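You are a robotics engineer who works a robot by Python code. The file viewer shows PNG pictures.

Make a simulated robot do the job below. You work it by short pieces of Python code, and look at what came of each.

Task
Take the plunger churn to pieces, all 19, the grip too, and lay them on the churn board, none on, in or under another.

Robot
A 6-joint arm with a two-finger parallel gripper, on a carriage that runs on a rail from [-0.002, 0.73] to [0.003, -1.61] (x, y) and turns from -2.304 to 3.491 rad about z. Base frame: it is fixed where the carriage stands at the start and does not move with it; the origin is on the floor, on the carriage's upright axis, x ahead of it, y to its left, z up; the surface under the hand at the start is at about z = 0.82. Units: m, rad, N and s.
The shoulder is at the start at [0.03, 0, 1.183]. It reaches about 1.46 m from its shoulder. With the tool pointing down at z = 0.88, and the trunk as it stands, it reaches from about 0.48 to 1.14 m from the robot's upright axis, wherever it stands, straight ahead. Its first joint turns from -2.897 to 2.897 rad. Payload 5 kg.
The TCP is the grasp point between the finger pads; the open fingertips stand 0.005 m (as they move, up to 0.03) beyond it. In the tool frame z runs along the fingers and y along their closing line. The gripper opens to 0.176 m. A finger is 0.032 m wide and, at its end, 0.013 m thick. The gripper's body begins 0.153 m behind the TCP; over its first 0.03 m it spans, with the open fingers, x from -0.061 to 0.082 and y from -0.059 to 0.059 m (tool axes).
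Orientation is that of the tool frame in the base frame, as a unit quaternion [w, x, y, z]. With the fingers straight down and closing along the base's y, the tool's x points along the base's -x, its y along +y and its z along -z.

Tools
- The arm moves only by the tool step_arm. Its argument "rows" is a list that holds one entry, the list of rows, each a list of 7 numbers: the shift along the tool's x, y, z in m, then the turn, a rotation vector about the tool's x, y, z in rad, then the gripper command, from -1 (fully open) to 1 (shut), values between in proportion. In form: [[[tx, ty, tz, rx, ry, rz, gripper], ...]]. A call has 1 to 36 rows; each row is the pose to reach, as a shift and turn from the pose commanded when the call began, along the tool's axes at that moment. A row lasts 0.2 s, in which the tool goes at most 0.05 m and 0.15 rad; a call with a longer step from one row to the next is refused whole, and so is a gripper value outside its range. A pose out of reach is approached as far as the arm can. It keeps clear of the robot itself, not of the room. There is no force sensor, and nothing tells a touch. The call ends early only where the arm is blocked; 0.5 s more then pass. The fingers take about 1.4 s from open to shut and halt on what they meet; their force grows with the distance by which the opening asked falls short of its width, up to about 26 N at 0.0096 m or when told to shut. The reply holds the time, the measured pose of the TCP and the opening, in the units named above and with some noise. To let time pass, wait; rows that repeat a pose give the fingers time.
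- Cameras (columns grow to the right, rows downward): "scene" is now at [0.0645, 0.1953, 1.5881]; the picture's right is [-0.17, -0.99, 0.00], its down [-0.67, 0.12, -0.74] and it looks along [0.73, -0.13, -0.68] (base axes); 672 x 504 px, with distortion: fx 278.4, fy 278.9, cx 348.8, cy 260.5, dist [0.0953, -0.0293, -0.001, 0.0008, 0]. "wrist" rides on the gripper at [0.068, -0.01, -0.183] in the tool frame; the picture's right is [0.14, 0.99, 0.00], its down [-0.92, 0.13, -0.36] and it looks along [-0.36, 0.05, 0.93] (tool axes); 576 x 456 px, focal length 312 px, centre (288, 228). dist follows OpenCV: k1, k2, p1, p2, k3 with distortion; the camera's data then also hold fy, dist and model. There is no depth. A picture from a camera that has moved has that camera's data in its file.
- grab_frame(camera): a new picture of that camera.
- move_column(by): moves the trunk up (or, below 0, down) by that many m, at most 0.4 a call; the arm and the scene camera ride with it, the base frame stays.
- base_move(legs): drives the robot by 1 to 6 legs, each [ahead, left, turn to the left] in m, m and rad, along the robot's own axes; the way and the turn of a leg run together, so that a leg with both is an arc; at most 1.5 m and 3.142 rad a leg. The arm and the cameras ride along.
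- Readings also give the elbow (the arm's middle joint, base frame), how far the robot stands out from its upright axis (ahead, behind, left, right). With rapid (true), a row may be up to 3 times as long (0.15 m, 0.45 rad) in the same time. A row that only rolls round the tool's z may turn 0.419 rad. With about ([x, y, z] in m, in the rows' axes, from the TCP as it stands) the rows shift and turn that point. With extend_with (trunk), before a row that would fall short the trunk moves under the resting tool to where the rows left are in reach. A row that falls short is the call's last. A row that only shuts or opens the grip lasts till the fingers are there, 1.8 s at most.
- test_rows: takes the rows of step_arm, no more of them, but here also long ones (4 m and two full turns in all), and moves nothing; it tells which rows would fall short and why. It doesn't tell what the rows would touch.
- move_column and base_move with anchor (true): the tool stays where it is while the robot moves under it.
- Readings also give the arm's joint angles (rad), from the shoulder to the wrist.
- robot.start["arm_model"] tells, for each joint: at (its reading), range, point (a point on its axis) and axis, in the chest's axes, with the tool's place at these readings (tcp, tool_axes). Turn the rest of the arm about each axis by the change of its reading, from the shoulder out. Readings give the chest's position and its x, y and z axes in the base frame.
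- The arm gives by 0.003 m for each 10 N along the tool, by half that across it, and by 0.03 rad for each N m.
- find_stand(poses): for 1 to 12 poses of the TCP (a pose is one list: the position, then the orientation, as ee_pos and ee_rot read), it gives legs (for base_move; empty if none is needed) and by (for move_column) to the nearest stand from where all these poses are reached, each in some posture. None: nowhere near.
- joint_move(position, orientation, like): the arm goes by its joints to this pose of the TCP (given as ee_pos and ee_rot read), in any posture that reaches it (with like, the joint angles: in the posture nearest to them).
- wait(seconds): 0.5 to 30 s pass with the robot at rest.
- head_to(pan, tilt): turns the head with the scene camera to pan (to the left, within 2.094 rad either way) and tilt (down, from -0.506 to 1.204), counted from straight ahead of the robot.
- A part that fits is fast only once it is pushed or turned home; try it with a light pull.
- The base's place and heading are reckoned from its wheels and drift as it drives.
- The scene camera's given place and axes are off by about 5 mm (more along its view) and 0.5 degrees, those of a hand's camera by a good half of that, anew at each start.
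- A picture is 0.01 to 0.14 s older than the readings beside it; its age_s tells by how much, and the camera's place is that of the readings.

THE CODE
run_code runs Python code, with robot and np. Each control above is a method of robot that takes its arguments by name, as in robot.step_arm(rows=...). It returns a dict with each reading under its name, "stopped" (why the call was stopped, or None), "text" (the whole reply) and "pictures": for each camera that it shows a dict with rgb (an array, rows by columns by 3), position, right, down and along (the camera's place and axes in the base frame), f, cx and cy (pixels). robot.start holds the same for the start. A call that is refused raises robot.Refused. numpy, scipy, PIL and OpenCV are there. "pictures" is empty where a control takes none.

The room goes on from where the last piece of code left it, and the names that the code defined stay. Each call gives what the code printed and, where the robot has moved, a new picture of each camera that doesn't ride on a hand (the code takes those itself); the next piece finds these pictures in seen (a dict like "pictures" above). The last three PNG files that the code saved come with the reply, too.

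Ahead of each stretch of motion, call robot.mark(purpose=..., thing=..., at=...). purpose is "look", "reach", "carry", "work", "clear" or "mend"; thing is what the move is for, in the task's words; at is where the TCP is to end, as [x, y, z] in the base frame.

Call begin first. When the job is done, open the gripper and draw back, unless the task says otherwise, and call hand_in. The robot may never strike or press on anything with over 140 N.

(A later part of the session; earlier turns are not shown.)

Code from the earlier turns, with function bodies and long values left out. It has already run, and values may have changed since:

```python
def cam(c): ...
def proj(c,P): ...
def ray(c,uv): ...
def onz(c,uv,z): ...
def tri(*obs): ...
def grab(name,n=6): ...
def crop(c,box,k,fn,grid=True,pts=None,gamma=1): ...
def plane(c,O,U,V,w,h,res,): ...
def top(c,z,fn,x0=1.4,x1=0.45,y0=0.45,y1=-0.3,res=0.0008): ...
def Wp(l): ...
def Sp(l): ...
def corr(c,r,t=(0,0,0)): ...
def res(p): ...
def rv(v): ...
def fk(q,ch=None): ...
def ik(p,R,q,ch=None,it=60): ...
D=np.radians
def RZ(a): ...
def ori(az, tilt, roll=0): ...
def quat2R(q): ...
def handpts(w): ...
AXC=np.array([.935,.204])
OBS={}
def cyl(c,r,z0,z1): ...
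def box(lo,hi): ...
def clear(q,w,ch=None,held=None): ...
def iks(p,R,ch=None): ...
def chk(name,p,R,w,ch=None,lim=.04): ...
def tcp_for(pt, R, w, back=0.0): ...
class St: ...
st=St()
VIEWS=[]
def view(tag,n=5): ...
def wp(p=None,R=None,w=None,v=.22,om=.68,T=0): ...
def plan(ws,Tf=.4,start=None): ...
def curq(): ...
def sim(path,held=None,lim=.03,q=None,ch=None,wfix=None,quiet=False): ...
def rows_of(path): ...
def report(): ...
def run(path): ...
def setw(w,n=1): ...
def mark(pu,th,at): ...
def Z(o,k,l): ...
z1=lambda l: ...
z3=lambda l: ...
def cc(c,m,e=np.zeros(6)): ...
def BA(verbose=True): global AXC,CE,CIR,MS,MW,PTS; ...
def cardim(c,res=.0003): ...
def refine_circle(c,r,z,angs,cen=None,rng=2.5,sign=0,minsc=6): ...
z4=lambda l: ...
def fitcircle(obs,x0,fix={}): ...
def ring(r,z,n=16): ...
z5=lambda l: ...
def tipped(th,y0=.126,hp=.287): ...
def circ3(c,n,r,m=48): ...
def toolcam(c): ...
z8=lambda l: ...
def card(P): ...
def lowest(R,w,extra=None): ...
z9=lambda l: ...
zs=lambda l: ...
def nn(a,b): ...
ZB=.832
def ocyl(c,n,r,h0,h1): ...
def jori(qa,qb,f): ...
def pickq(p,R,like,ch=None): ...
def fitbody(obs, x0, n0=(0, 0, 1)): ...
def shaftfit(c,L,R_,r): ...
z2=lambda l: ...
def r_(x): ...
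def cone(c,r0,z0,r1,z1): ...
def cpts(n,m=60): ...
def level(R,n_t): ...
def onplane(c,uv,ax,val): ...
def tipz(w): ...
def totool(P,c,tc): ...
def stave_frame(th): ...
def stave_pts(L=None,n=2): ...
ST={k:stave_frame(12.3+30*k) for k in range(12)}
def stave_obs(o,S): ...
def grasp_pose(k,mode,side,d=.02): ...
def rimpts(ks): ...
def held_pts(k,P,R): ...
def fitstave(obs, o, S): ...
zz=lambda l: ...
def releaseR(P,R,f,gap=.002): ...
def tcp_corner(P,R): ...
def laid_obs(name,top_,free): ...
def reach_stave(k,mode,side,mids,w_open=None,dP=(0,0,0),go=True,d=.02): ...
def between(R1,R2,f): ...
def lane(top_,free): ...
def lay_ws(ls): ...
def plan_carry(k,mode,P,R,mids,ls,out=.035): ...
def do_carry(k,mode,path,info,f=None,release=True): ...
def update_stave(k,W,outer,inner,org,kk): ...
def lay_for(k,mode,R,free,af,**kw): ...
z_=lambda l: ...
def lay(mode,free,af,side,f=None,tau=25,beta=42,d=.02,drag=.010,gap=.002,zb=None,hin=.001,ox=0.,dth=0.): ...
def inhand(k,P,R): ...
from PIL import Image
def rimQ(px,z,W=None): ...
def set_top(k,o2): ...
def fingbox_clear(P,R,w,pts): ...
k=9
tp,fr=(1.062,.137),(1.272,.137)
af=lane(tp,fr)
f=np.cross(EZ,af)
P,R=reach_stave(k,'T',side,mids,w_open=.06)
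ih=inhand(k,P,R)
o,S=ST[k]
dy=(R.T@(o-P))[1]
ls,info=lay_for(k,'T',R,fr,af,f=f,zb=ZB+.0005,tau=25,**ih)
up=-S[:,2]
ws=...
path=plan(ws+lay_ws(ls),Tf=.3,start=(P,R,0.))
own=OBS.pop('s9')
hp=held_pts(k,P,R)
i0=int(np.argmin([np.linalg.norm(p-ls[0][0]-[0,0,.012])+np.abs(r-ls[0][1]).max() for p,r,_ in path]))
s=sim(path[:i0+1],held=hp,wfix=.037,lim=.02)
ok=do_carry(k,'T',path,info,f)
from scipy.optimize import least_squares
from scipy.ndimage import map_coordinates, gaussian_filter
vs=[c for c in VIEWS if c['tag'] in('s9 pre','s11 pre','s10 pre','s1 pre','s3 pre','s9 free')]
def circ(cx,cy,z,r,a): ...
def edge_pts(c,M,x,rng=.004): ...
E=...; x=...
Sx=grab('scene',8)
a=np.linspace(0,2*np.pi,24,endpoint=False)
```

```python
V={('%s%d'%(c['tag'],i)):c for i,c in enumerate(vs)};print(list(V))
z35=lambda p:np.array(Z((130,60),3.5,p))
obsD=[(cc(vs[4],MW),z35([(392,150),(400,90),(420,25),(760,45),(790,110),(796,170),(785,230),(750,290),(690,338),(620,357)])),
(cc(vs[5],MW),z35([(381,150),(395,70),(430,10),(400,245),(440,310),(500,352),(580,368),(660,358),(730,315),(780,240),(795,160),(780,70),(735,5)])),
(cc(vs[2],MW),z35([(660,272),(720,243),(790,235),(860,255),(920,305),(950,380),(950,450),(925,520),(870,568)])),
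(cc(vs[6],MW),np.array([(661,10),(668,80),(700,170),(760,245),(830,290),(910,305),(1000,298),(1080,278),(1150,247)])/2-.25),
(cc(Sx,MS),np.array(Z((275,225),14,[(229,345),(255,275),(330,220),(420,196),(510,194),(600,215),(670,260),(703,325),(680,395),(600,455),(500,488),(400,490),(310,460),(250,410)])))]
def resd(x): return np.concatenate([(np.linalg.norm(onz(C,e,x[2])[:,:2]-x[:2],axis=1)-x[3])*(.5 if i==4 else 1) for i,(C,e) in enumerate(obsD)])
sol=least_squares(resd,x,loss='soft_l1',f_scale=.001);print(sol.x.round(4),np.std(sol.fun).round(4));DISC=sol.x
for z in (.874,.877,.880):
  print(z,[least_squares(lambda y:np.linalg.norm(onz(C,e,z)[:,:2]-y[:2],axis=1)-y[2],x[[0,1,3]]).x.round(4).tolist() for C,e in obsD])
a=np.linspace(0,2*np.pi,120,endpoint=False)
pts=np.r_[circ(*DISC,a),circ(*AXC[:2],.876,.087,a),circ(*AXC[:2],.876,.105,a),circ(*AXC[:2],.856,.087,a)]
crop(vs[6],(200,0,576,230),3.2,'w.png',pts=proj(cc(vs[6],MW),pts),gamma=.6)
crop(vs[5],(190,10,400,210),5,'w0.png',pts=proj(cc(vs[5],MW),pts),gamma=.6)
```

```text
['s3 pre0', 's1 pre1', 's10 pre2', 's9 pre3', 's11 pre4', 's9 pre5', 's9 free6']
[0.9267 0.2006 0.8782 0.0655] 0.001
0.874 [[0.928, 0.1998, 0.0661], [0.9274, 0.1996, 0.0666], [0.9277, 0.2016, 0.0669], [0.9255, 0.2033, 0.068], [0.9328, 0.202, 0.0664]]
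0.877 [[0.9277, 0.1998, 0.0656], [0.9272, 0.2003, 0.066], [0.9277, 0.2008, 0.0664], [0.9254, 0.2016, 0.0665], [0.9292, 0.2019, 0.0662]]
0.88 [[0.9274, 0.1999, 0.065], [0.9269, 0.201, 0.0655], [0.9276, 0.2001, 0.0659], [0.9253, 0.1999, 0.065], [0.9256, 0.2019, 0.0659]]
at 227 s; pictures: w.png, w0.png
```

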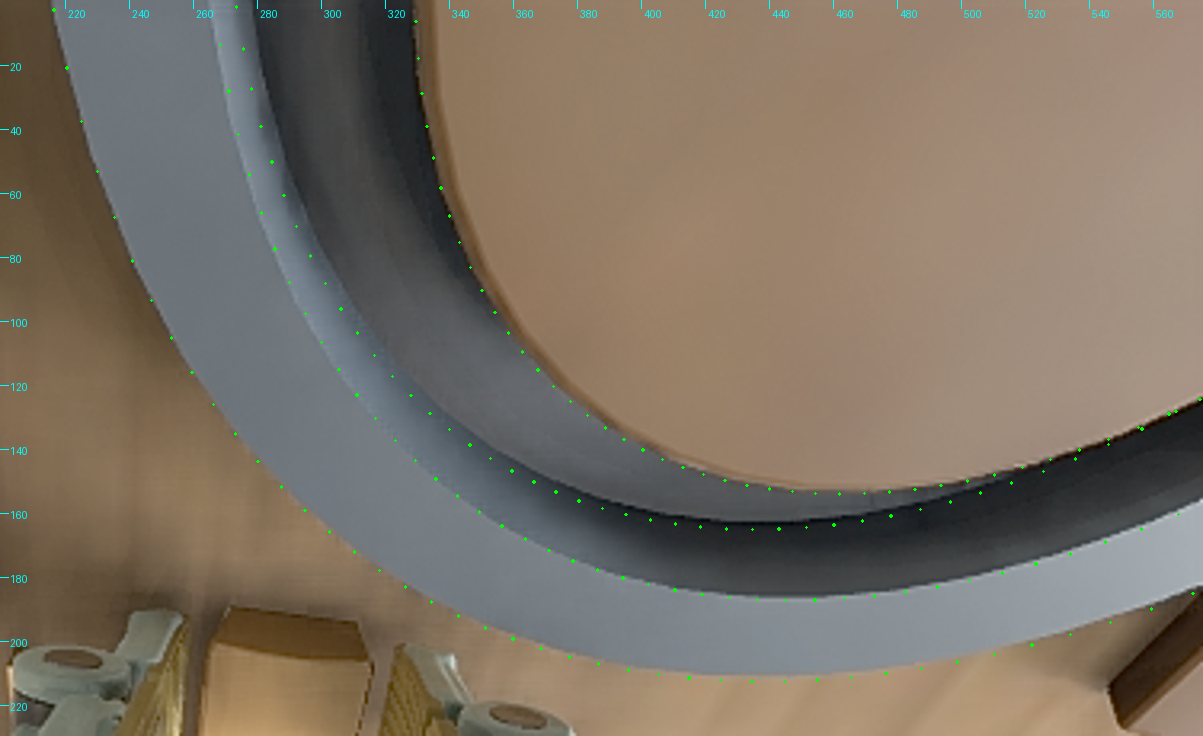

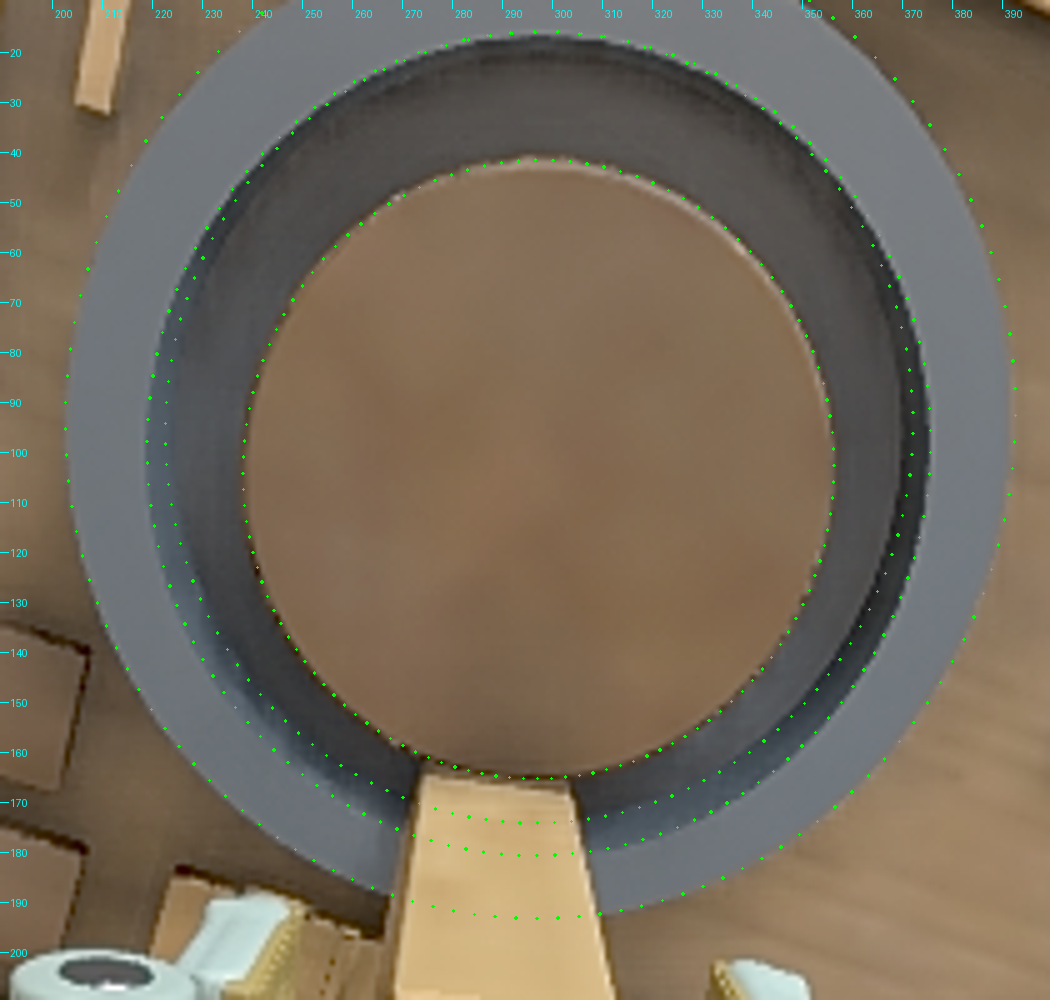

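```python
c=cc(vs[6],MW)
# iron hoop and batten ends from the last wrist picture
px=np.array([(619,650),(640,612),(668,596),(850,570),(920,586),(962,620),(960,660),(880,706),(700,700),(640,680)])/2-.25
for z in (.858,.862,.866):
    Q=onz(c,px,z);s_=least_squares(lambda y:np.linalg.norm(Q[:,:2]-y[:2],axis=1)-y[2],[1.2,.26,.088]);print(z,s_.x.round(4),np.std(s_.fun).round(4))
print('battens',onz(c,np.array([(593,763),(1017,491),(741,779)])/2-.25,.842).round(4))
a=np.linspace(0,2*np.pi,40,endpoint=False)
crop(Sx,(262,180,352,250),12,'s.png',gamma=.8,pts=proj(cc(Sx,MS),np.r_[circ(1.2,.259,.862,.088,a),circ(1.364,.255,.842,.0657,a),[[1.432,.314,.842],[1.432,.196,.842],[1.437,.377,.832]]]))
def disc_pose(cxy,zc,az,w,tilt=55,fw=.003):
    R=ori(az,tilt,0);fwd=np.array([np.cos(D(az)),np.sin(D(az)),0])
    return np.array([cxy[0],cxy[1],zc])+fwd*fw-R@[.016,0,tipz(w)],R
for azg,azp in ((-5,-5),(-12,-5),(-20,-5),(-10,0)):
    Pg,Rg=disc_pose(DISC[:2],.8675,azg,.1314);Pp,Rp=disc_pose((1.364,.255),.8425,azp,.1314)
    print(azg,azp,Pg.round(3),Pp.round(3))
    p1=plan([wp(st.p+[-.008,0,.045],v=.15),wp([1.0,.17,.95],between(st.R,Rg,.45),w=.1),wp(Pg+[0,0,.04],Rg,w=.137),wp(Pg,v=.08)],Tf=.5)
    s=sim(p1,lim=.02)
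    p2=plan([wp(Pg+[0,0,.04],v=.1),wp(Pp+[-.02,0,.06],Rp),wp(Pp+[0,0,.02],v=.12),wp(Pp,v=.05)],Tf=.4,start=(Pg,Rg,0.))
    s=sim(p2,q=s['q'],wfix=.1314,lim=.03)
```

```text
0.858 [1.1965 0.259  0.0788] 0.0045
0.862 [1.1892 0.2555 0.0767] 0.0044
0.866 [1.1819 0.252  0.0746] 0.0042
battens [[1.4273 0.1944 0.842 ]
 [1.0808 0.309  0.842 ]
 [1.4292 0.312  0.842 ]]
-5 -5 [0.922 0.201 0.892] [1.36  0.255 0.867]
rows 11 err 0.0155 maxdq [0.05 0.05 0.16 1.16 0.24 1.21] qend [-0.35  0.92  2.07 -2.65  0.82  3.  ] min|q6| 0.13 minq4 1.45 {'table:fing': (0.01, 0), 'foot:fing': (-0.01, 10), 'L9:fing': (0.004, 0)}
rows 18 err 0.0144 maxdq [0.01 0.08 0.18 0.35 0.06 0.37] qend [-0.26  1.44  0.57 -0.98  0.34  1.16] min|q6| 0.29 minq4 0.57 {'table:fing': (0.01, 17), 'foot:fing': (-0.006, 0), 'LH:body': (0.028, 17), 'bl0:fing': (0.002, 17), 'bl1:fing': (0.003, 17)}
-12 -5 [0.922 0.202 0.892] [1.36  0.255 0.867]
rows 11 err 0.0000 maxdq [0.06 0.05 0.14 0.93 0.22 1.01] qend [-0.39  0.93  2.03 -2.45  0.81  3.  ] min|q6| 0.16 minq4 1.45 {'table:fing': (0.01, 0), 'foot:fing': (-0.007, 10), 'L9:fing': (0.004, 0)}
rows 18 err 0.0000 maxdq [0.02 0.07 0.18 0.31 0.06 0.34] qend [-0.26  1.44  0.57 -0.98  0.34  1.16] min|q6| 0.30 minq4 0.57 {'table:fing': (0.01, 17), 'foot:fing': (-0.003, 0), 'LH:body': (0.028, 17), 'bl0:fing': (0.002, 17), 'bl1:fing': (0.003, 17)}
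-20 -5 [0.923 0.202 0.892] [1.36  0.255 0.867]
rows 12 err 0.0000 maxdq [0.06 0.05 0.12 0.84 0.18 0.93] qend [-0.44  0.94  1.97 -2.21  0.81  2.92] min|q6| 0.19 minq4 1.45 {'table:fing': (0.01, 0), 'foot:fing': (-0.007, 11), 'L9:fing': (0.004, 0)}
rows 18 err 0.0000 maxdq [0.02 0.07 0.17 0.28 0.06 0.31] qend [-0.26  1.44  0.57 -0.98  0.34  1.16] min|q6| 0.31 minq4 0.57 {'table:fing': (0.01, 17), 'foot:fing': (-0.003, 0), 'LH:body': (0.028, 17), 'bl0:fing': (0.002, 17), 'bl1:fing': (0.003, 17)}
-10 0 [0.922 0.201 0.892] [1.36  0.255 0.867]
rows 11 err 0.0041 maxdq [0.06 0.05 0.15 0.98 0.22 1.06] qend [-0.38  0.92  2.04 -2.51  0.82  3.  ] min|q6| 0.15 minq4 1.45 {'table:fing': (0.01, 0), 'foot:fing': (-0.008, 10), 'L9:fing': (0.004, 0)}
rows 18 err 0.0026 maxdq [0.02 0.07 0.17 0.41 0.07 0.43] qend [-0.24  1.42  0.63 -0.94  0.24  1.07] min|q6| 0.22 minq4 0.63 {'table:fing': (0.01, 17), 'foot:fing': (-0.003, 0), 'LH:body': (0.028, 17), 'bl0:fing': (0.003, 17), 'bl1:fing': (0.003, 17)}
at 227 s; pictures: s.png
```

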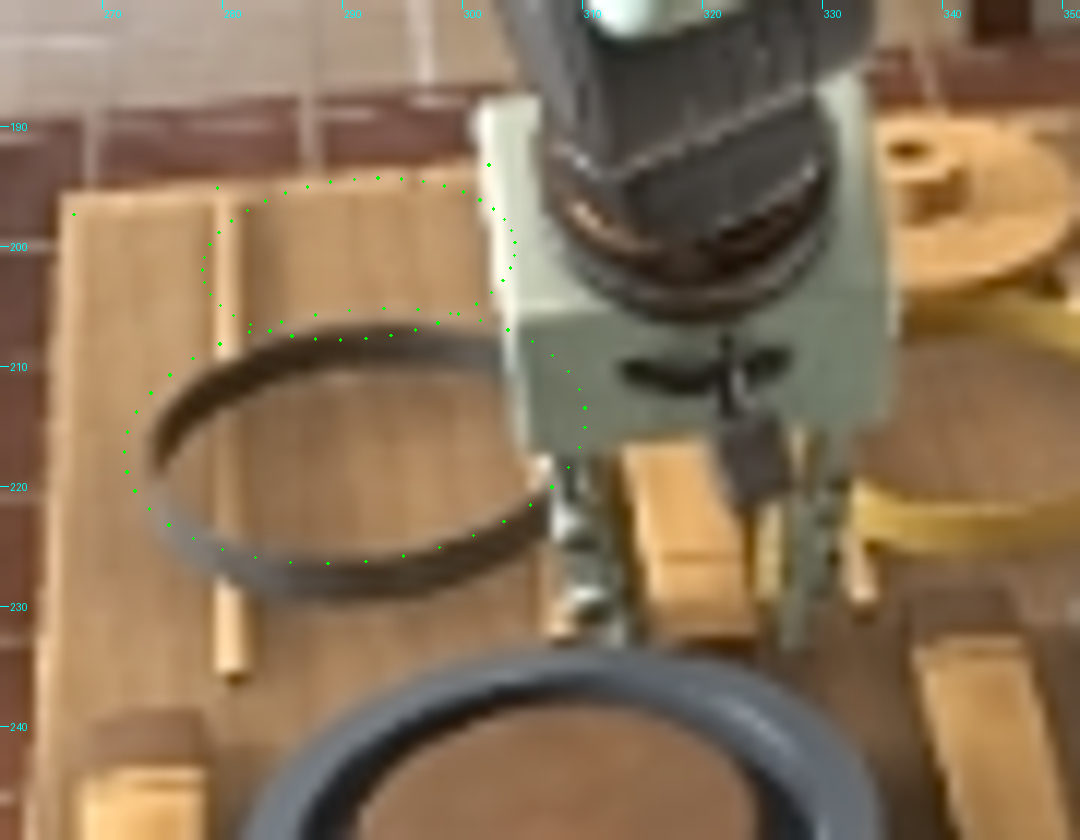

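```python
def fing_dense(w):
    t=tipz(w);P=[]
    for s_ in(-1,1):
        for z in np.linspace(0,-.06,31):
            th=np.interp(-z,[0,.02,.045,.07],[.013,.017,.026,.024])
            for x_ in np.linspace(-.016,.016,9):
                for y_ in (w/2,w/2+th):P.append((x_,s_*y_,t+z))
    return np.array(P)
def rim_clear(p,R,w):
    Q=fing_dense(w)@R.T+p;r=np.linalg.norm(Q[:,:2]-AXC[:2],axis=1)
    d=np.stack([np.maximum(.087-r,r-.105),Q[:,2]-.876],1)
    return (np.linalg.norm(np.maximum(d,0),axis=1)+np.minimum(d.max(1),0)).min()
azg=-27
for zc in (.867,.869):
  for fw in (.002,.005):
    Pg,Rg=disc_pose(DISC[:2],zc,azg,.1314,fw=fw);print(zc,fw,[round(rim_clear(Pg,Rg,w),4) for w in (.1314,.136,.138,.14)])
Pg,Rg=disc_pose(DISC[:2],.868,azg,.1314,fw=.004)
Ph=Pg+[0,0,.028]
ws=[wp(st.p+[-.008,0,.04],v=.15),wp([1.03,.15,.945],ori(-22,28,0),w=.075,om=.55),wp([.98,.175,.955],ori(-27,40,0),w=.11,om=.45),wp(Ph+[0,0,.015],Rg,w=.137,om=.5),wp(Ph,v=.1)]
p1=plan(ws,Tf=.5);s=sim(p1,lim=.025);print(s['qs'][:,3:].round(2).T)
print([round(rim_clear(*r),3) for r in p1])
Pp,Rp=disc_pose((1.359,.255),.8435,-5,.1314,fw=.004)
p2=plan([wp(Pg+[0,0,.04],v=.1),wp(Pp+[-.02,0,.06],Rp),wp(Pp+[0,0,.02],v=.12),wp(Pp,v=.05)],Tf=.4,start=(Pg,Rg,0.))
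s=sim(p2,q=s['q'],wfix=.1314,lim=.03)
print(robot.test_rows(rows=[rows_of(p1)])['text'][:400])
```

```text
0.867 0.002 [np.float64(0.0037), np.float64(0.0018), np.float64(0.0012), np.float64(0.0004)]
0.867 0.005 [np.float64(0.004), np.float64(0.0022), np.float64(0.0015), np.float64(0.0006)]
0.869 0.002 [np.float64(0.0046), np.float64(0.0028), np.float64(0.002), np.float64(0.0013)]
0.869 0.005 [np.float64(0.0049), np.float64(0.0031), np.float64(0.0022), np.float64(0.0015)]
rows 14 err 0.0000 maxdq [0.04 0.03 0.08 0.28 0.11 0.34] qend [-0.47  0.91  1.92 -1.98  0.8   2.79] min|q6| 0.28 minq4 1.45 {'table:fing': (0.01, 0), 'foot:fing': (0.017, 0), 'bl1:fing': (0.023, 0), 'bl2:fing': (0.024, 0), 'L9:fing': (0.004, 0)}
[[-0.24 -0.23 -0.24 -0.31 -0.45 -0.6  -0.73 -0.94 -1.21 -1.48 -1.71 -1.87 -1.95 -1.98 -1.98]
 [ 0.28  0.28  0.29  0.31  0.32  0.36  0.39  0.4   0.42  0.48  0.56  0.67  0.76  0.8   0.8 ]
 [ 0.38  0.36  0.37  0.49  0.72  0.97  1.2   1.48  1.82  2.14  2.41  2.62  2.74  2.78  2.79]]
[np.float64(0.017), np.float64(0.021), np.float64(0.025), np.float64(0.026), np.float64(0.029), np.float64(0.034), np.float64(0.038), np.float64(0.044), np.float64(0.046), np.float64(0.045), np.float64(0.04), np.float64(0.032), np.float64(0.025), np.float64(0.021)]
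rows 18 err 0.0000 maxdq [0.03 0.07 0.16 0.25 0.06 0.29] qend [-0.26  1.43  0.61 -1.03  0.33  1.21] min|q6| 0.31 minq4 0.61 {'table:fing': (0.011, 17), 'foot:fing': (-0.002, 0), 'LH:body': (0.029, 17), 'bl0:fing': (0.003, 17), 'bl1:fing': (0.003, 17)}
every row is in reach
at 227 s; pictures: scene
```

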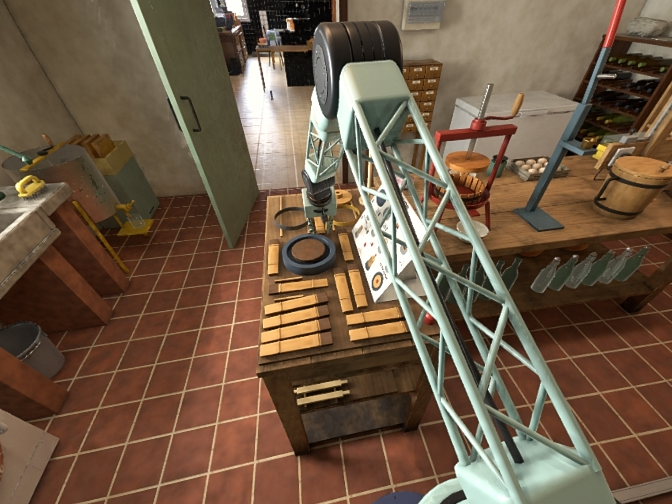

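```python
Ph=Pg+[0,0,.015]
ws=[wp(st.p+[-.008,0,.04],v=.15),wp([1.03,.15,.945],ori(-22,28,0),w=.075,om=.55),wp([.98,.175,.955],ori(-27,40,0),w=.11,om=.45),wp(Ph+[0,0,.025],Rg,w=.1375,om=.5),wp(Ph,v=.09)]
p1=plan(ws,Tf=.5);s=sim(p1,lim=.015)
mark('reach','the bottom disc',Pg);run(p1)
Wd=view('disc pre')
a=np.linspace(0,2*np.pi,90,endpoint=False)
pts=np.r_[circ(*DISC,a),circ(DISC[0],DISC[1],.868,DISC[3],a),circ(*AXC[:2],.876,.087,a)]
crop(Wd,(110,110,470,330),3.4,'w.png',pts=proj(cc(Wd,MW),pts),gamma=.6)
crop(Wd,(110,110,470,330),3.4,'w0.png',gamma=.6)
```

```text
rows 14 err 0.0000 maxdq [0.04 0.03 0.08 0.3  0.11 0.36] qend [-0.47  0.93  1.92 -1.99  0.81  2.81] min|q6| 0.28 minq4 1.45 {'table:fing': (0.011, 0), 'foot:fing': (0.009, 13), 'L9:fing': (0.004, 0)}
t 230.6 pos [0.9239, 0.202, 0.9065] dp [ 0.0002 -0.0001 -0.0012] dr [-0.004 -0.003  0.001] width 0.1373 q [-0.46  0.93  1.92 -2.    0.81  2.81] chest [0.0006, -0.0008, 1.1828] stopped None
at 231 s; pictures: scene, w.png, w0.png
```

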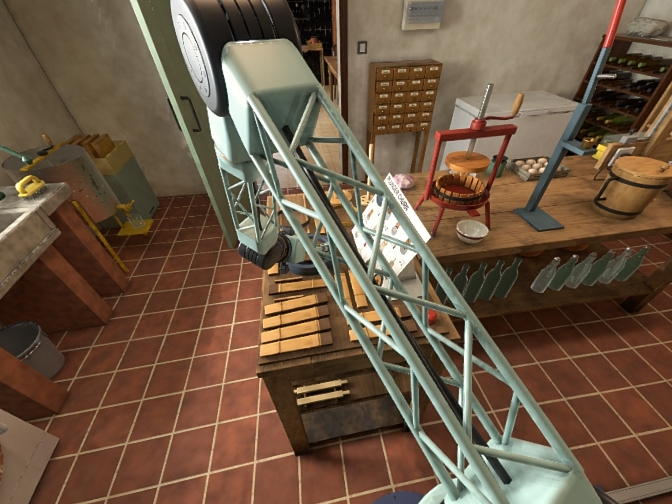

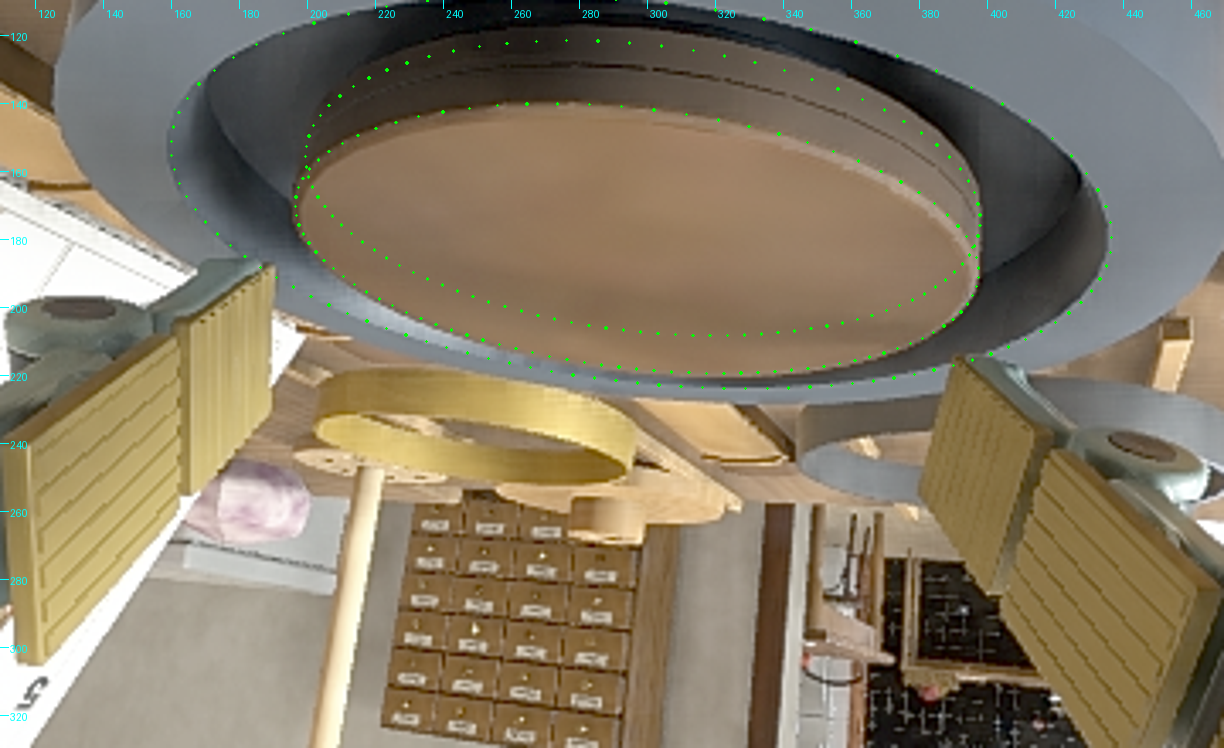

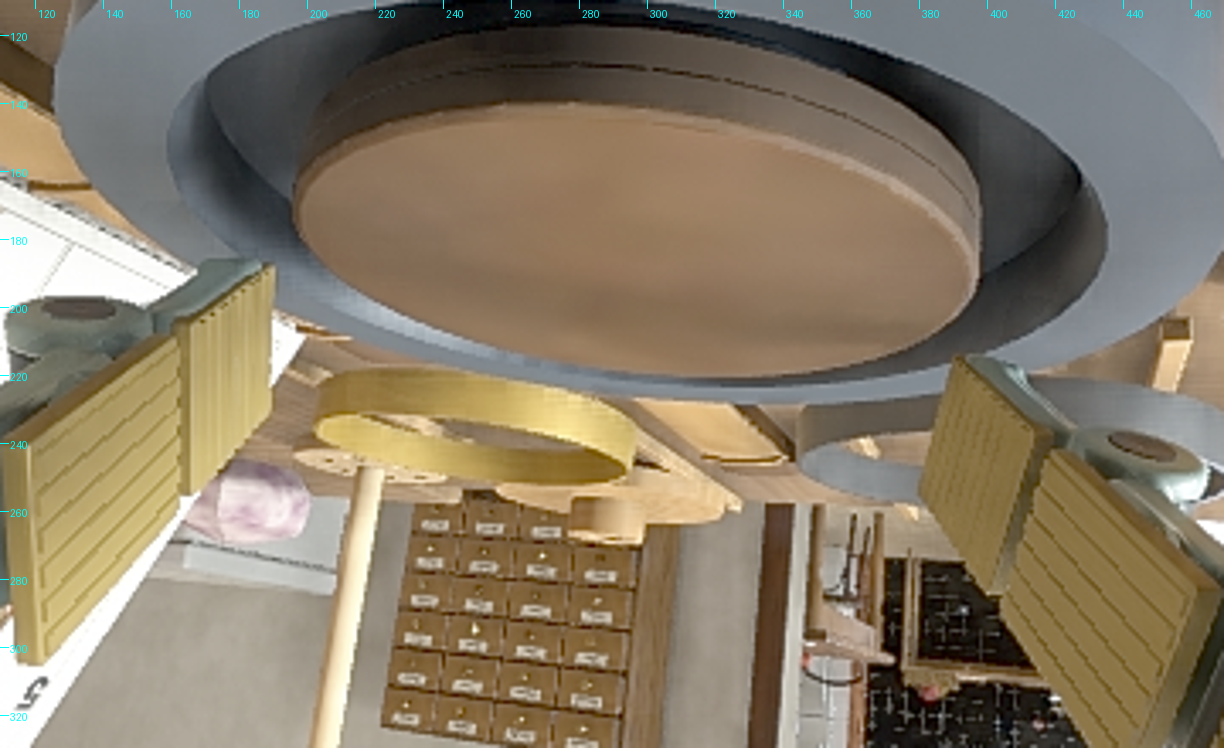

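```python
tc=toolcam(Wd);z34=lambda p:np.array(Z((110,110),3.4,p))
def onzW(px,z,W):
    c0,d=ray(toolcam(W),px);c0=W['R']@np.ravel(c0)+W['p'];d=d@W['R'].T;return c0+d*((z-c0[2])/d[:,2])[:,None]
eD=z34([(294,208),(312,165),(380,125),(470,106),(570,101),(700,115),(820,148),(920,195),(970,240),(975,290),(920,340),(820,370),(720,377),(600,365),(480,335),(380,292),(315,245)])
eR=z34([(167,150),(185,95),(260,40),(850,30),(980,88),(1070,160),(1107,235),(1085,295),(1000,352),(860,382),(720,389),(560,372),(400,332),(260,262),(190,200)])
def fc(e,z,W):
    Q=onzW(e,z,W);s_=least_squares(lambda y:np.linalg.norm(Q[:,:2]-y[:2],axis=1)-y[2],[.9266,.2,.07]);return s_.x,np.std(s_.fun)
lat=np.array([-np.sin(D(azg)),np.cos(D(azg))]);fwd=np.array([np.cos(D(azg)),np.sin(D(azg))])
for z in (.876,.878,.880):
    x1,e1=fc(eD,z,Wd);x2,e2=fc(eR,z-.002,Wd);print(z,x1.round(4),round(e1,4),'lat %.4f fwd %.4f'%((x1[:2]-DISC[:2])@lat,(x1[:2]-DISC[:2])@fwd),x2.round(4),round(e2,4),'lat %.4f'%((x2[:2]-DISC[:2])@lat))
w=st.r['width'];t=tipz(w)
fp=np.array([(x_,s_*y_,t) for s_ in(-1,1) for x_ in(-.016,.016) for y_ in(w/2,w/2+.013)])
print(proj(tc,fp).round(1));print(z34([(273,265),(270,410),(955,357),(920,500)]).round(1))
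crop(Wd,(110,140,250,270),7,'w0.png',pts=proj(tc,fp),gamma=.6);crop(Wd,(340,130,480,280),7,'w.png',pts=proj(tc,fp),gamma=.6)
```

```text
0.876 [0.9318 0.2008 0.0671] 0.0015 lat 0.0025 fwd 0.0044 [0.9302 0.2004 0.0888] 0.0009 lat 0.0014
0.878 [0.927  0.2029 0.0654] 0.0015 lat 0.0021 fwd -0.0008 [0.9256 0.2024 0.0866] 0.0009 lat 0.0011
0.88 [0.9222 0.2049 0.0637] 0.0014 lat 0.0018 fwd -0.0059 [0.921  0.2044 0.0844] 0.0009 lat 0.0008
[[190.1 230.7]
 [171.7 228.4]
 [191.4 187. ]
 [171.9 184.4]
 [378.7 254.6]
 [396.  256.8]
 [389.7 213.5]
 [407.8 215.9]]
[[189.8 187.4]
 [188.9 230.1]
 [390.4 214.5]
 [380.1 256.6]]
at 231 s; pictures: w0.png, w.png
```

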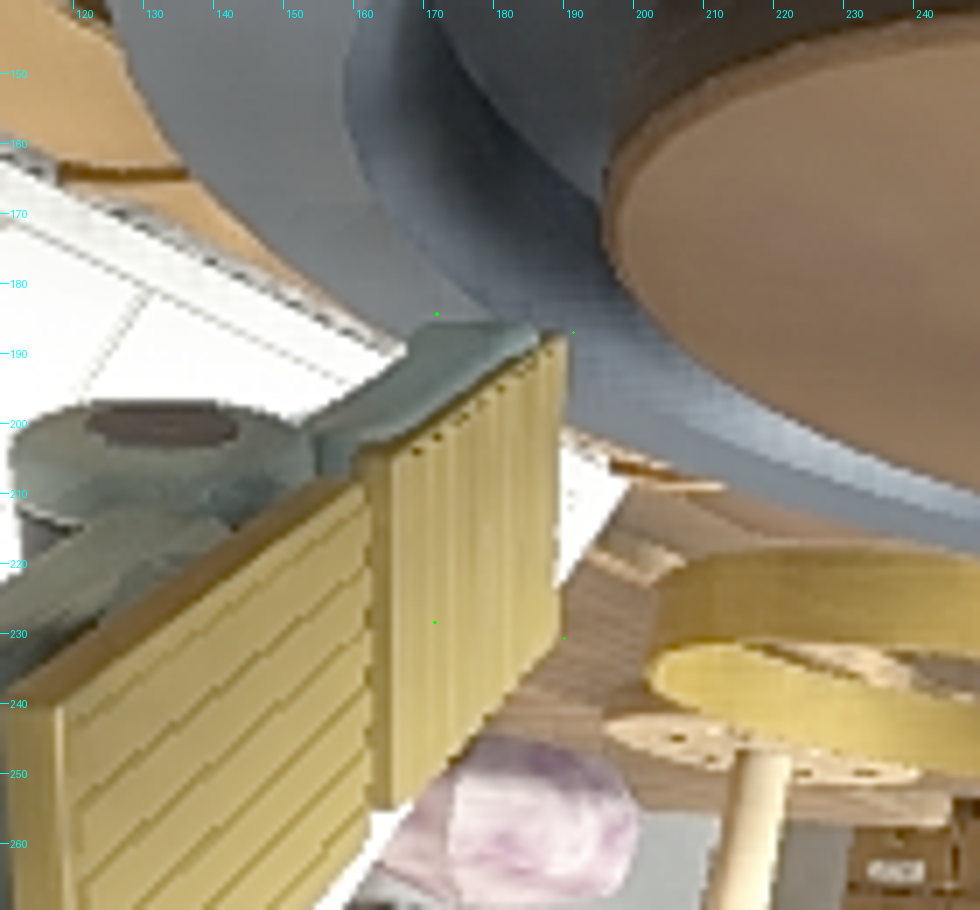

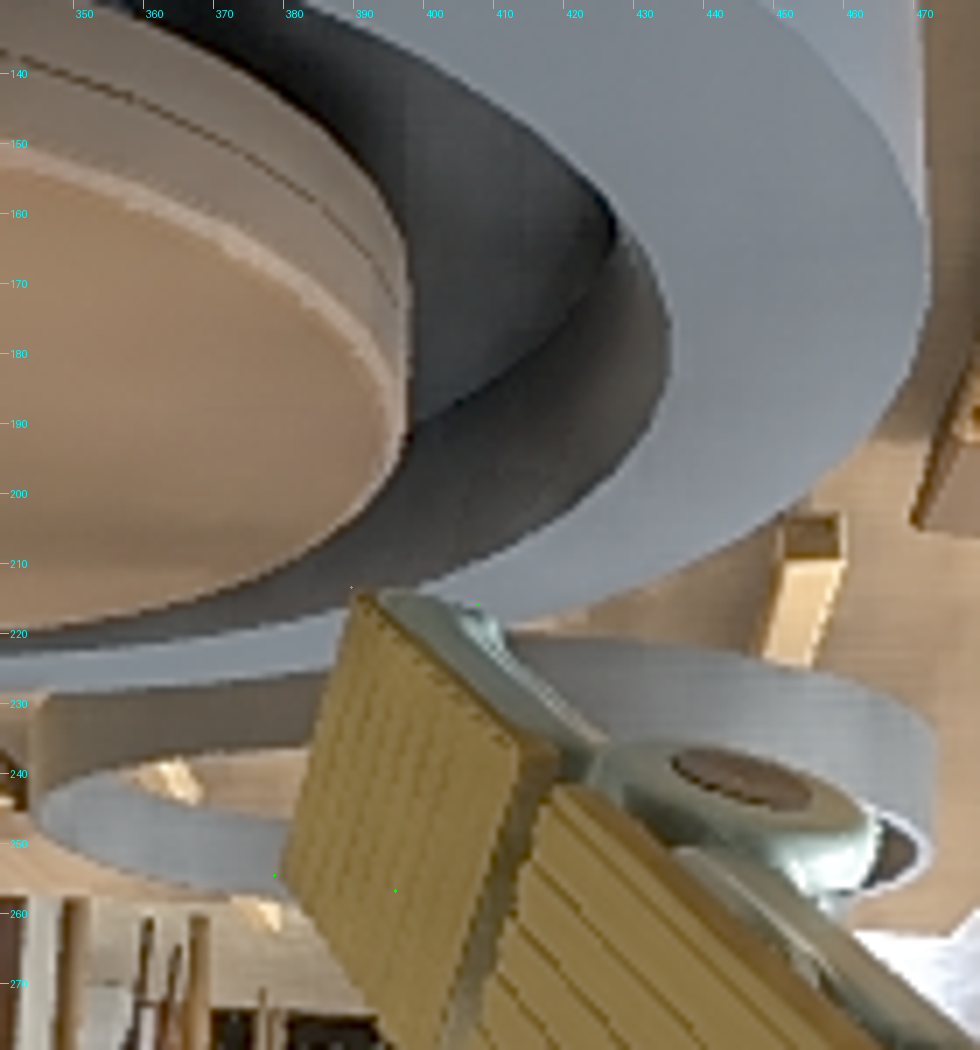

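```python
def tang(px,z,W):
    Q=onzW(np.array(px,float),z,W);c0=W['R']@np.ravel(ray(toolcam(W),np.array(px,float))[0])+W['p'];return Q,c0
# outline points near the left and right extremes of the disc's top edge and of the rim
L=np.array(Z((110,140),7,[(603,215),(612,160),(606,260),(640,310)]));Rr=np.array(Z((340,130),7,[(412,400),(410,440),(395,480),(400,350)]))
RL=np.array(Z((110,140),7,[(343,75),(350,140),(352,25)]));RR=np.array(Z((340,130),7,[(672,345),(660,410),(660,285)]))
for nm,px,z in (('discL',L,.8775),('discR',Rr,.8775),('rimL',RL,.876),('rimR',RR,.876)):
    Q=onzW(px,z+.001,Wd);d=Q[:,:2]-DISC[:2];print(nm,'fwd',(d@fwd).round(4),'lat',(d@lat).round(4),'r',np.linalg.norm(d,axis=1).round(4))
```

```text
discL fwd [-0.0143 -0.0264 -0.0035  0.0088] lat [-0.0633 -0.0601 -0.0652 -0.0644] r [0.0649 0.0656 0.0653 0.065 ]
discR fwd [-0.0314 -0.023  -0.0134 -0.0406] lat [0.0599 0.0633 0.0661 0.0549] r [0.0676 0.0674 0.0674 0.0683]
rimL fwd [-0.0325 -0.0197 -0.0416] lat [-0.0809 -0.0843 -0.0773] r [0.0871 0.0866 0.0877]
rimR fwd [-0.0451 -0.0329 -0.0544] lat [0.0751 0.0808 0.069 ] r [0.0876 0.0872 0.0879]
at 231 s; pictures: none, as the robot has not moved
```

```python
Pg2=Pg+np.r_[lat*.0008,0]
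mark('reach','the bottom disc',Pg2)
run(plan([wp(Pg2,v=.05)],Tf=.2))
setw(0.)
w=st.r['width']
if .127<w<.136:
    Wg=view('disc grip')
    mark('carry','the bottom disc',Pp)
    run(plan([wp(Pg2+[0,0,.006],v=.03),wp(Pg2+[0,0,.035],v=.09)],Tf=.3))
    Wl=view('disc lift')
    crop(Wg,(110,90,470,330),3,'w0.png',gamma=.6);crop(Wl,(110,60,470,330),3,'w.png',gamma=.6)
```

```text
t 231.6 pos [0.9241, 0.202, 0.8915] dp [-0.     -0.0008 -0.0012] dr [-0.004 -0.003  0.001] width 0.1373 q [-0.47  0.96  1.91 -2.01  0.82  2.83] chest [0.0007, -0.0008, 1.1828] stopped None
t 232.7 pos [0.9239, 0.202, 0.8918] dp [-0.0002 -0.0008 -0.0009] dr [-0.004 -0.003  0.001] width 0.1311 q [-0.47  0.95  1.91 -2.    0.82  2.83] chest [0.0005, -0.0008, 1.1828] stopped None
t 234.1 pos [0.9243, 0.2031, 0.9278] dp [0.0002 0.0003 0.0001] dr [-0.003  0.    -0.004] width 0.1311 q [-0.47  0.9   1.92 -1.97  0.8   2.78] chest [0.0005, -0.0009, 1.1828] stopped None
at 234 s; pictures: scene, w0.png, w.png
```

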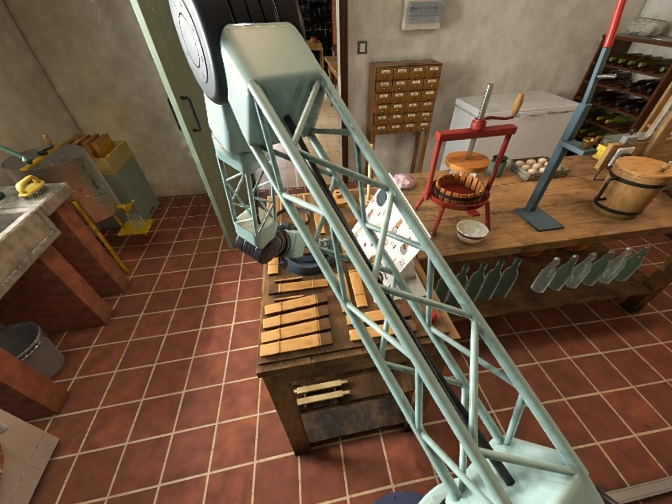

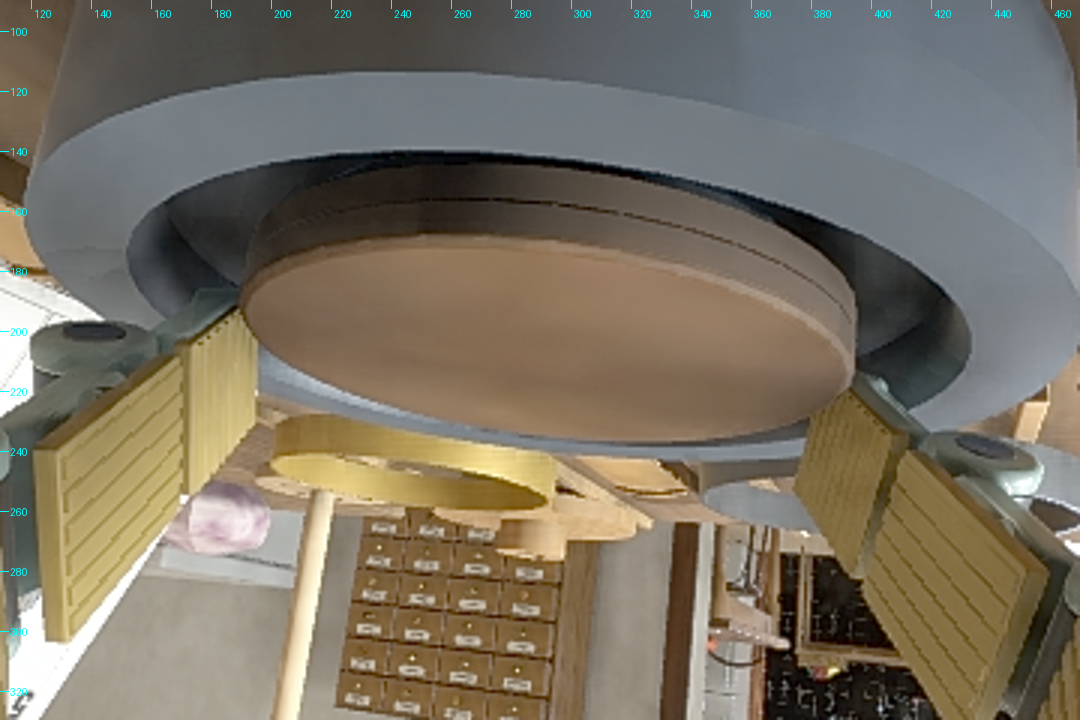

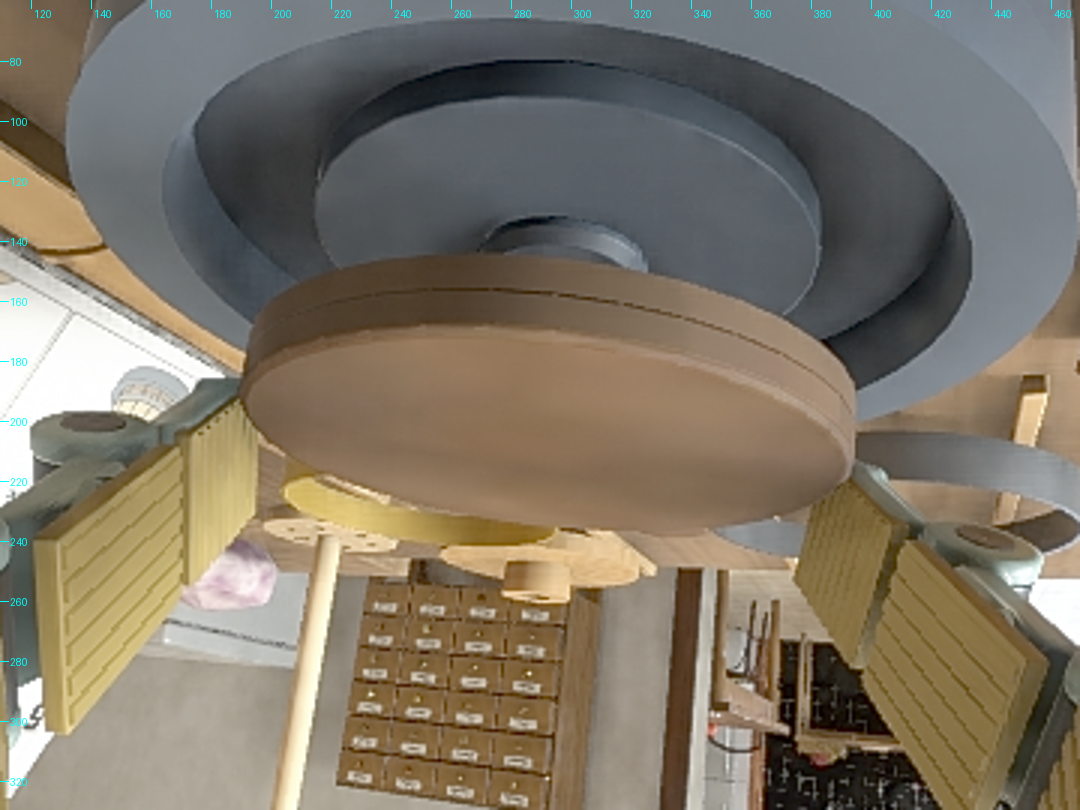

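```python
tc=toolcam(Wl);a=np.linspace(0,2*np.pi,120,endpoint=False)
off=np.r_[lat*.0008+fwd*0,0]
# disc in commanded frame: seated place + lift + the 1 mm the hand sat low
dz=.035+.001
pts=np.r_[circ(DISC[0]+off[0],DISC[1]+off[1],.8772+dz,.0662,a),circ(DISC[0]+off[0],DISC[1]+off[1],.866+dz,.0662,a)]
uv=proj(tc,(pts-Wl['p'])@Wl['R'])
pf=np.r_[circ(*AXC[:2],.866,.056,a),circ(*AXC[:2],.871,.019,a[::3]),circ(*AXC[:2],.876,.105,a)]
crop(Wl,(160,60,420,260),4.5,'w.png',gamma=.6,pts=np.r_[uv,proj(cc(Wl,MW),pf)])
```

```text
at 234 s; pictures: w.png
```

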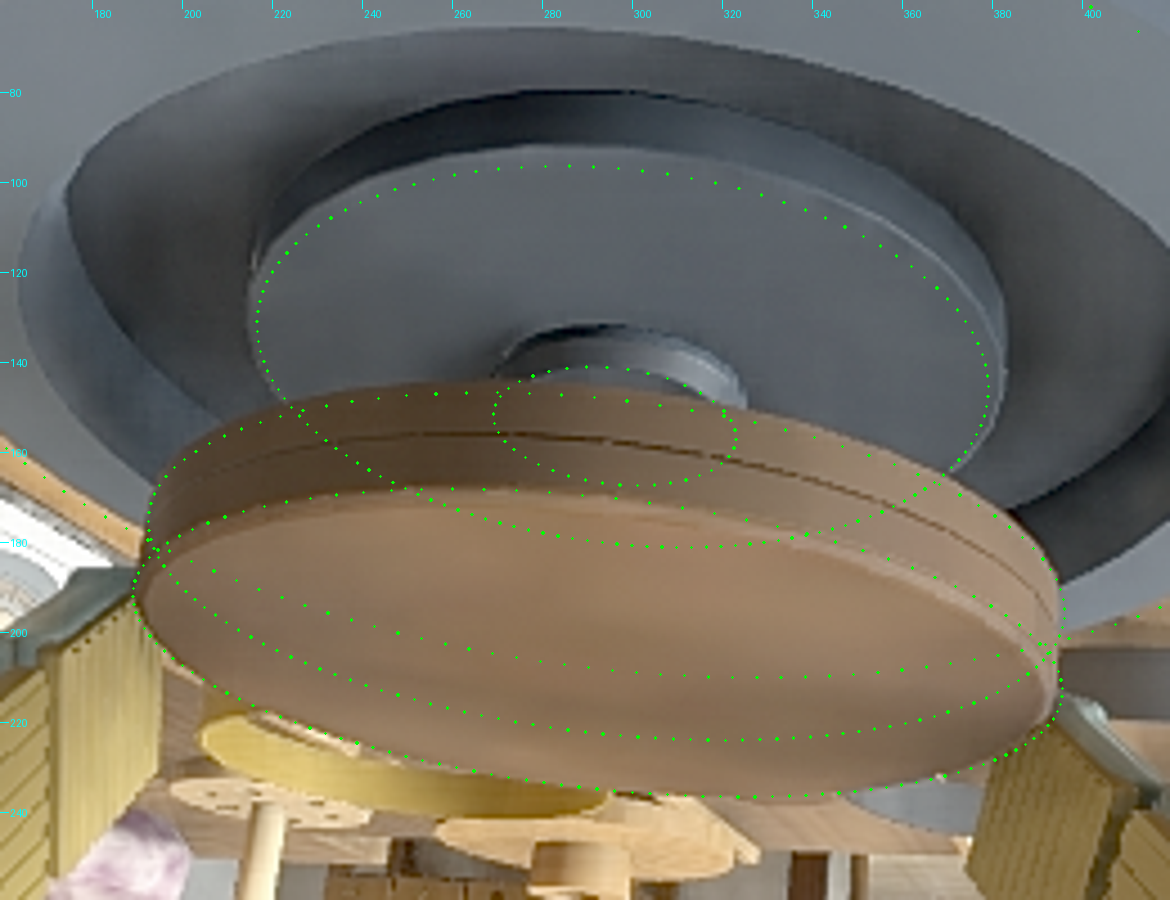

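```python
dc=Wl['R'].T@(np.array([DISC[0]+off[0],DISC[1]+off[1],.865+dz])-Wl['p'])
Rp=ori(-5,55,0);Pp=np.array([1.359,.2545,.8422])-Rp@dc;print(dc.round(4),Pp.round(4))
a=np.linspace(0,2*np.pi,36,endpoint=False)
hp=(np.r_[circ(0,0,0,.0662,a),circ(0,0,.013,.0662,a),circ(0,0,0,.033,a)]@Wl['R'])+dc
ws=[wp(st.p+[.04,.004,.012],between(st.R,Rp,.08),v=.16),wp(Pp+[-.035,0,.06],Rp),wp(Pp+[0,0,.03],v=.12),wp(Pp+[0,0,.008],v=.07),wp(Pp,v=.03)]
p2=plan(ws,Tf=.4);s=sim(p2,held=hp,wfix=.1314,lim=.035)
print(robot.test_rows(rows=[rows_of(p2)])['text'][:300])
print([round(p[2],3) for p,_,_ in p2])
```

```text
[0.0199 0.     0.018 ] [1.3557 0.2548 0.8689]
rows 17 err 0.0000 maxdq [0.02 0.06 0.15 0.25 0.06 0.28] qend [-0.26  1.43  0.61 -1.03  0.33  1.21] min|q6| 0.31 minq4 0.61 {'table:fing': (0.012, 16), 'table:held': (0.01, 16), 'foot:fing': (0.03, 0), 'foot:held': (0.028, 0), 'LH:body': (0.029, 16), 'LH:held': (0.008, 13), 'bl0:fing': (0.003, 16), 'bl0:held': (0.0, 16), 'bl1:fing': (0.004, 16), 'bl1:held': (0.0, 16)}
every row is in reach
[np.float64(0.93), np.float64(0.935), np.float64(0.938), np.float64(0.938), np.float64(0.936), np.float64(0.935), np.float64(0.934), np.float64(0.933), np.float64(0.931), np.float64(0.93), np.float64(0.924), np.float64(0.912), np.float64(0.898), np.float64(0.885), np.float64(0.875), np.float64(0.87), np.float64(0.869)]
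at 234 s; pictures: scene
```

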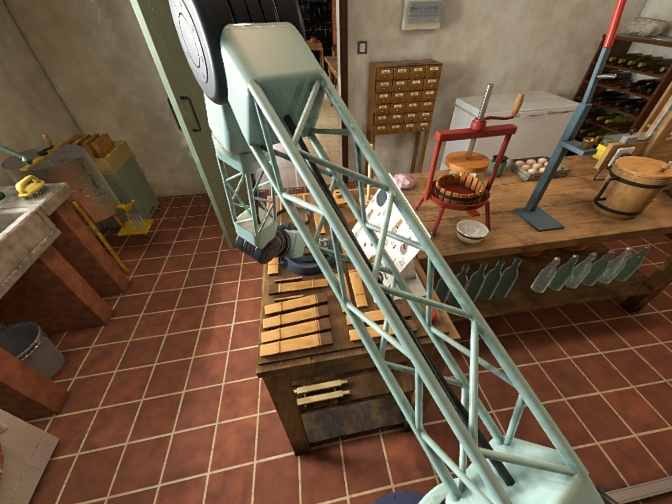

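```python
mark('carry','the bottom disc',Pp);run(p2)
Wp=view('disc down')
a=np.linspace(0,2*np.pi,120,endpoint=False)
xs=np.linspace(1.08,1.432,40)
pts=np.r_[circ(1.359,.2545,.842,.0662,a),circ(1.359,.2545,.854,.0662,a),circ(1.2,.259,.858,.083,a),np.c_[xs,xs*0+.314,xs*0+.842],np.c_[xs,xs*0+.196,xs*0+.842]]
crop(Wp,(110,60,470,330),3.3,'w.png',gamma=.7,pts=proj(cc(Wp,MW),pts[pts[:,0]>1.22]))
```

```text
t 237.7 pos [1.357, 0.2548, 0.869] dp [0.0013 0.     0.0001] dr [-0.002 -0.004 -0.004] width 0.1311 q [-0.26  1.43  0.6  -1.03  0.34  1.2 ] chest [0.0007, -0.0008, 1.1828] stopped None
at 238 s; pictures: scene, w.png
```

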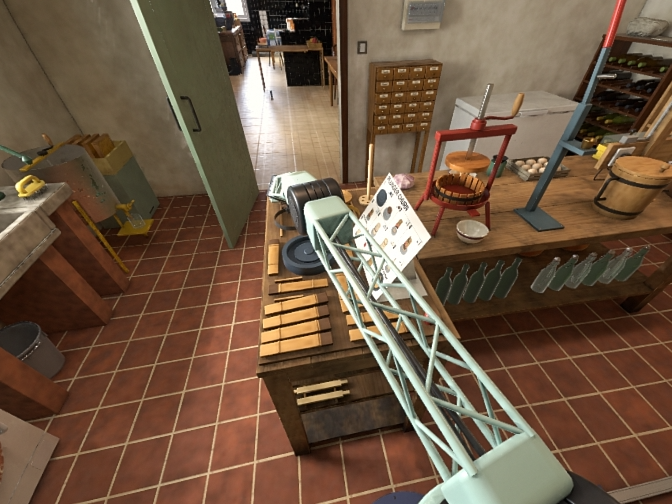

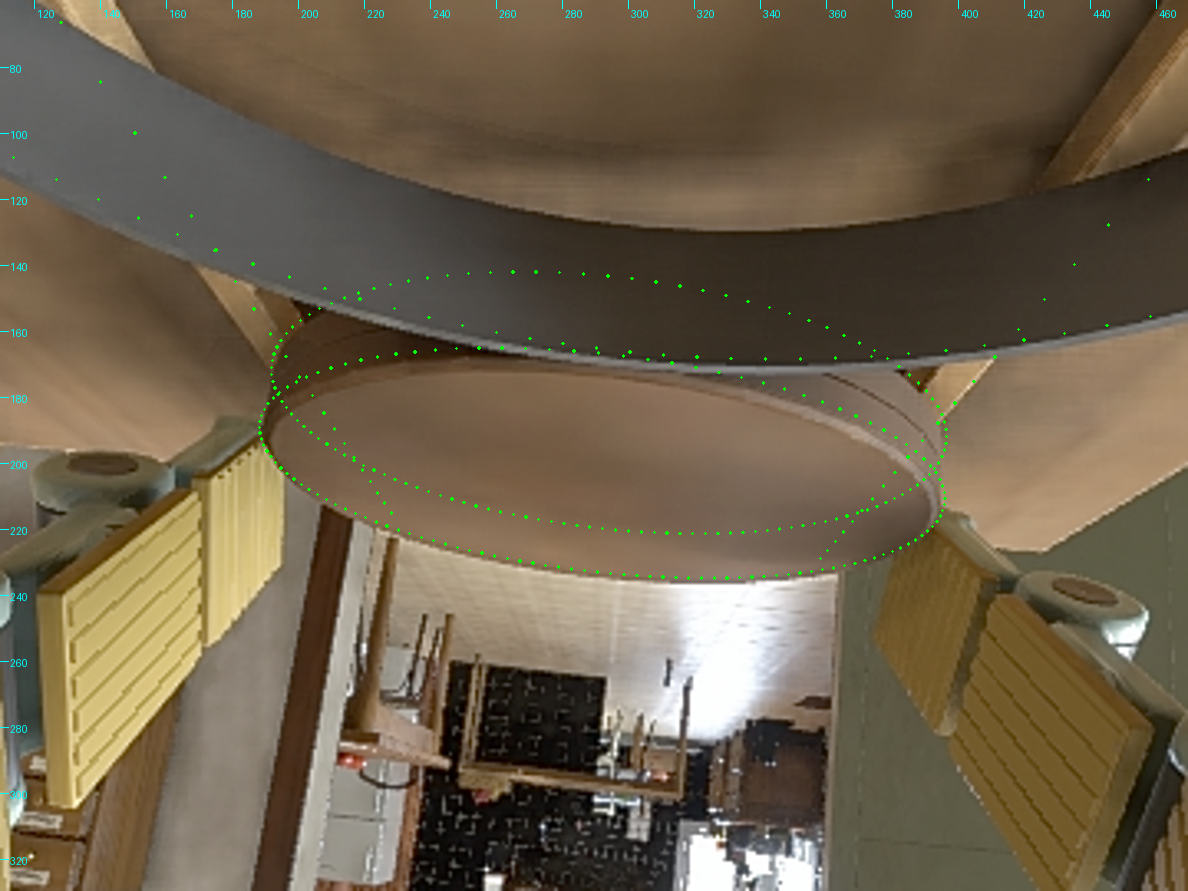

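```python
mark('clear','the bottom disc',st.p)
setw(.148)
Wq=view('disc free')
crop(Wq,(110,60,470,330),3.3,'w.png',gamma=.7,pts=proj(cc(Wq,MW),pts[pts[:,0]>1.22]))
Rf=ori(-12,22,0);Pf=np.array([1.03,.10,1.17])
ws=[wp(st.p+[-.012,0,.05],v=.14),wp([1.22,.2,1.04],between(st.R,Rf,.5),w=.16),wp(Pf,Rf,w=.176)]
p3=plan(ws,Tf=.5);s=sim(p3,lim=.05)
```

```text
t 238.4 pos [1.3569, 0.2548, 0.8693] dp [0.0012 0.     0.0004] dr [-0.001 -0.004 -0.001] width 0.1485 q [-0.26  1.43  0.6  -1.03  0.34  1.2 ] chest [0.0006, -0.0008, 1.1828] stopped None
rows 15 err 0.0000 maxdq [0.01 0.08 0.09 0.15 0.05 0.14] qend [-0.14  0.69  1.36 -0.19  0.74  0.47] min|q6| 0.32 minq4 0.60 {'table:fing': (0.02, 0), 'LH:fing': (0.046, 0), 'LH:body': (0.035, 0), 'bl0:fing': (0.014, 0), 'bl1:fing': (0.015, 0), 'L9:fing': (0.049, 0)}
at 238 s; pictures: scene, w.png
```

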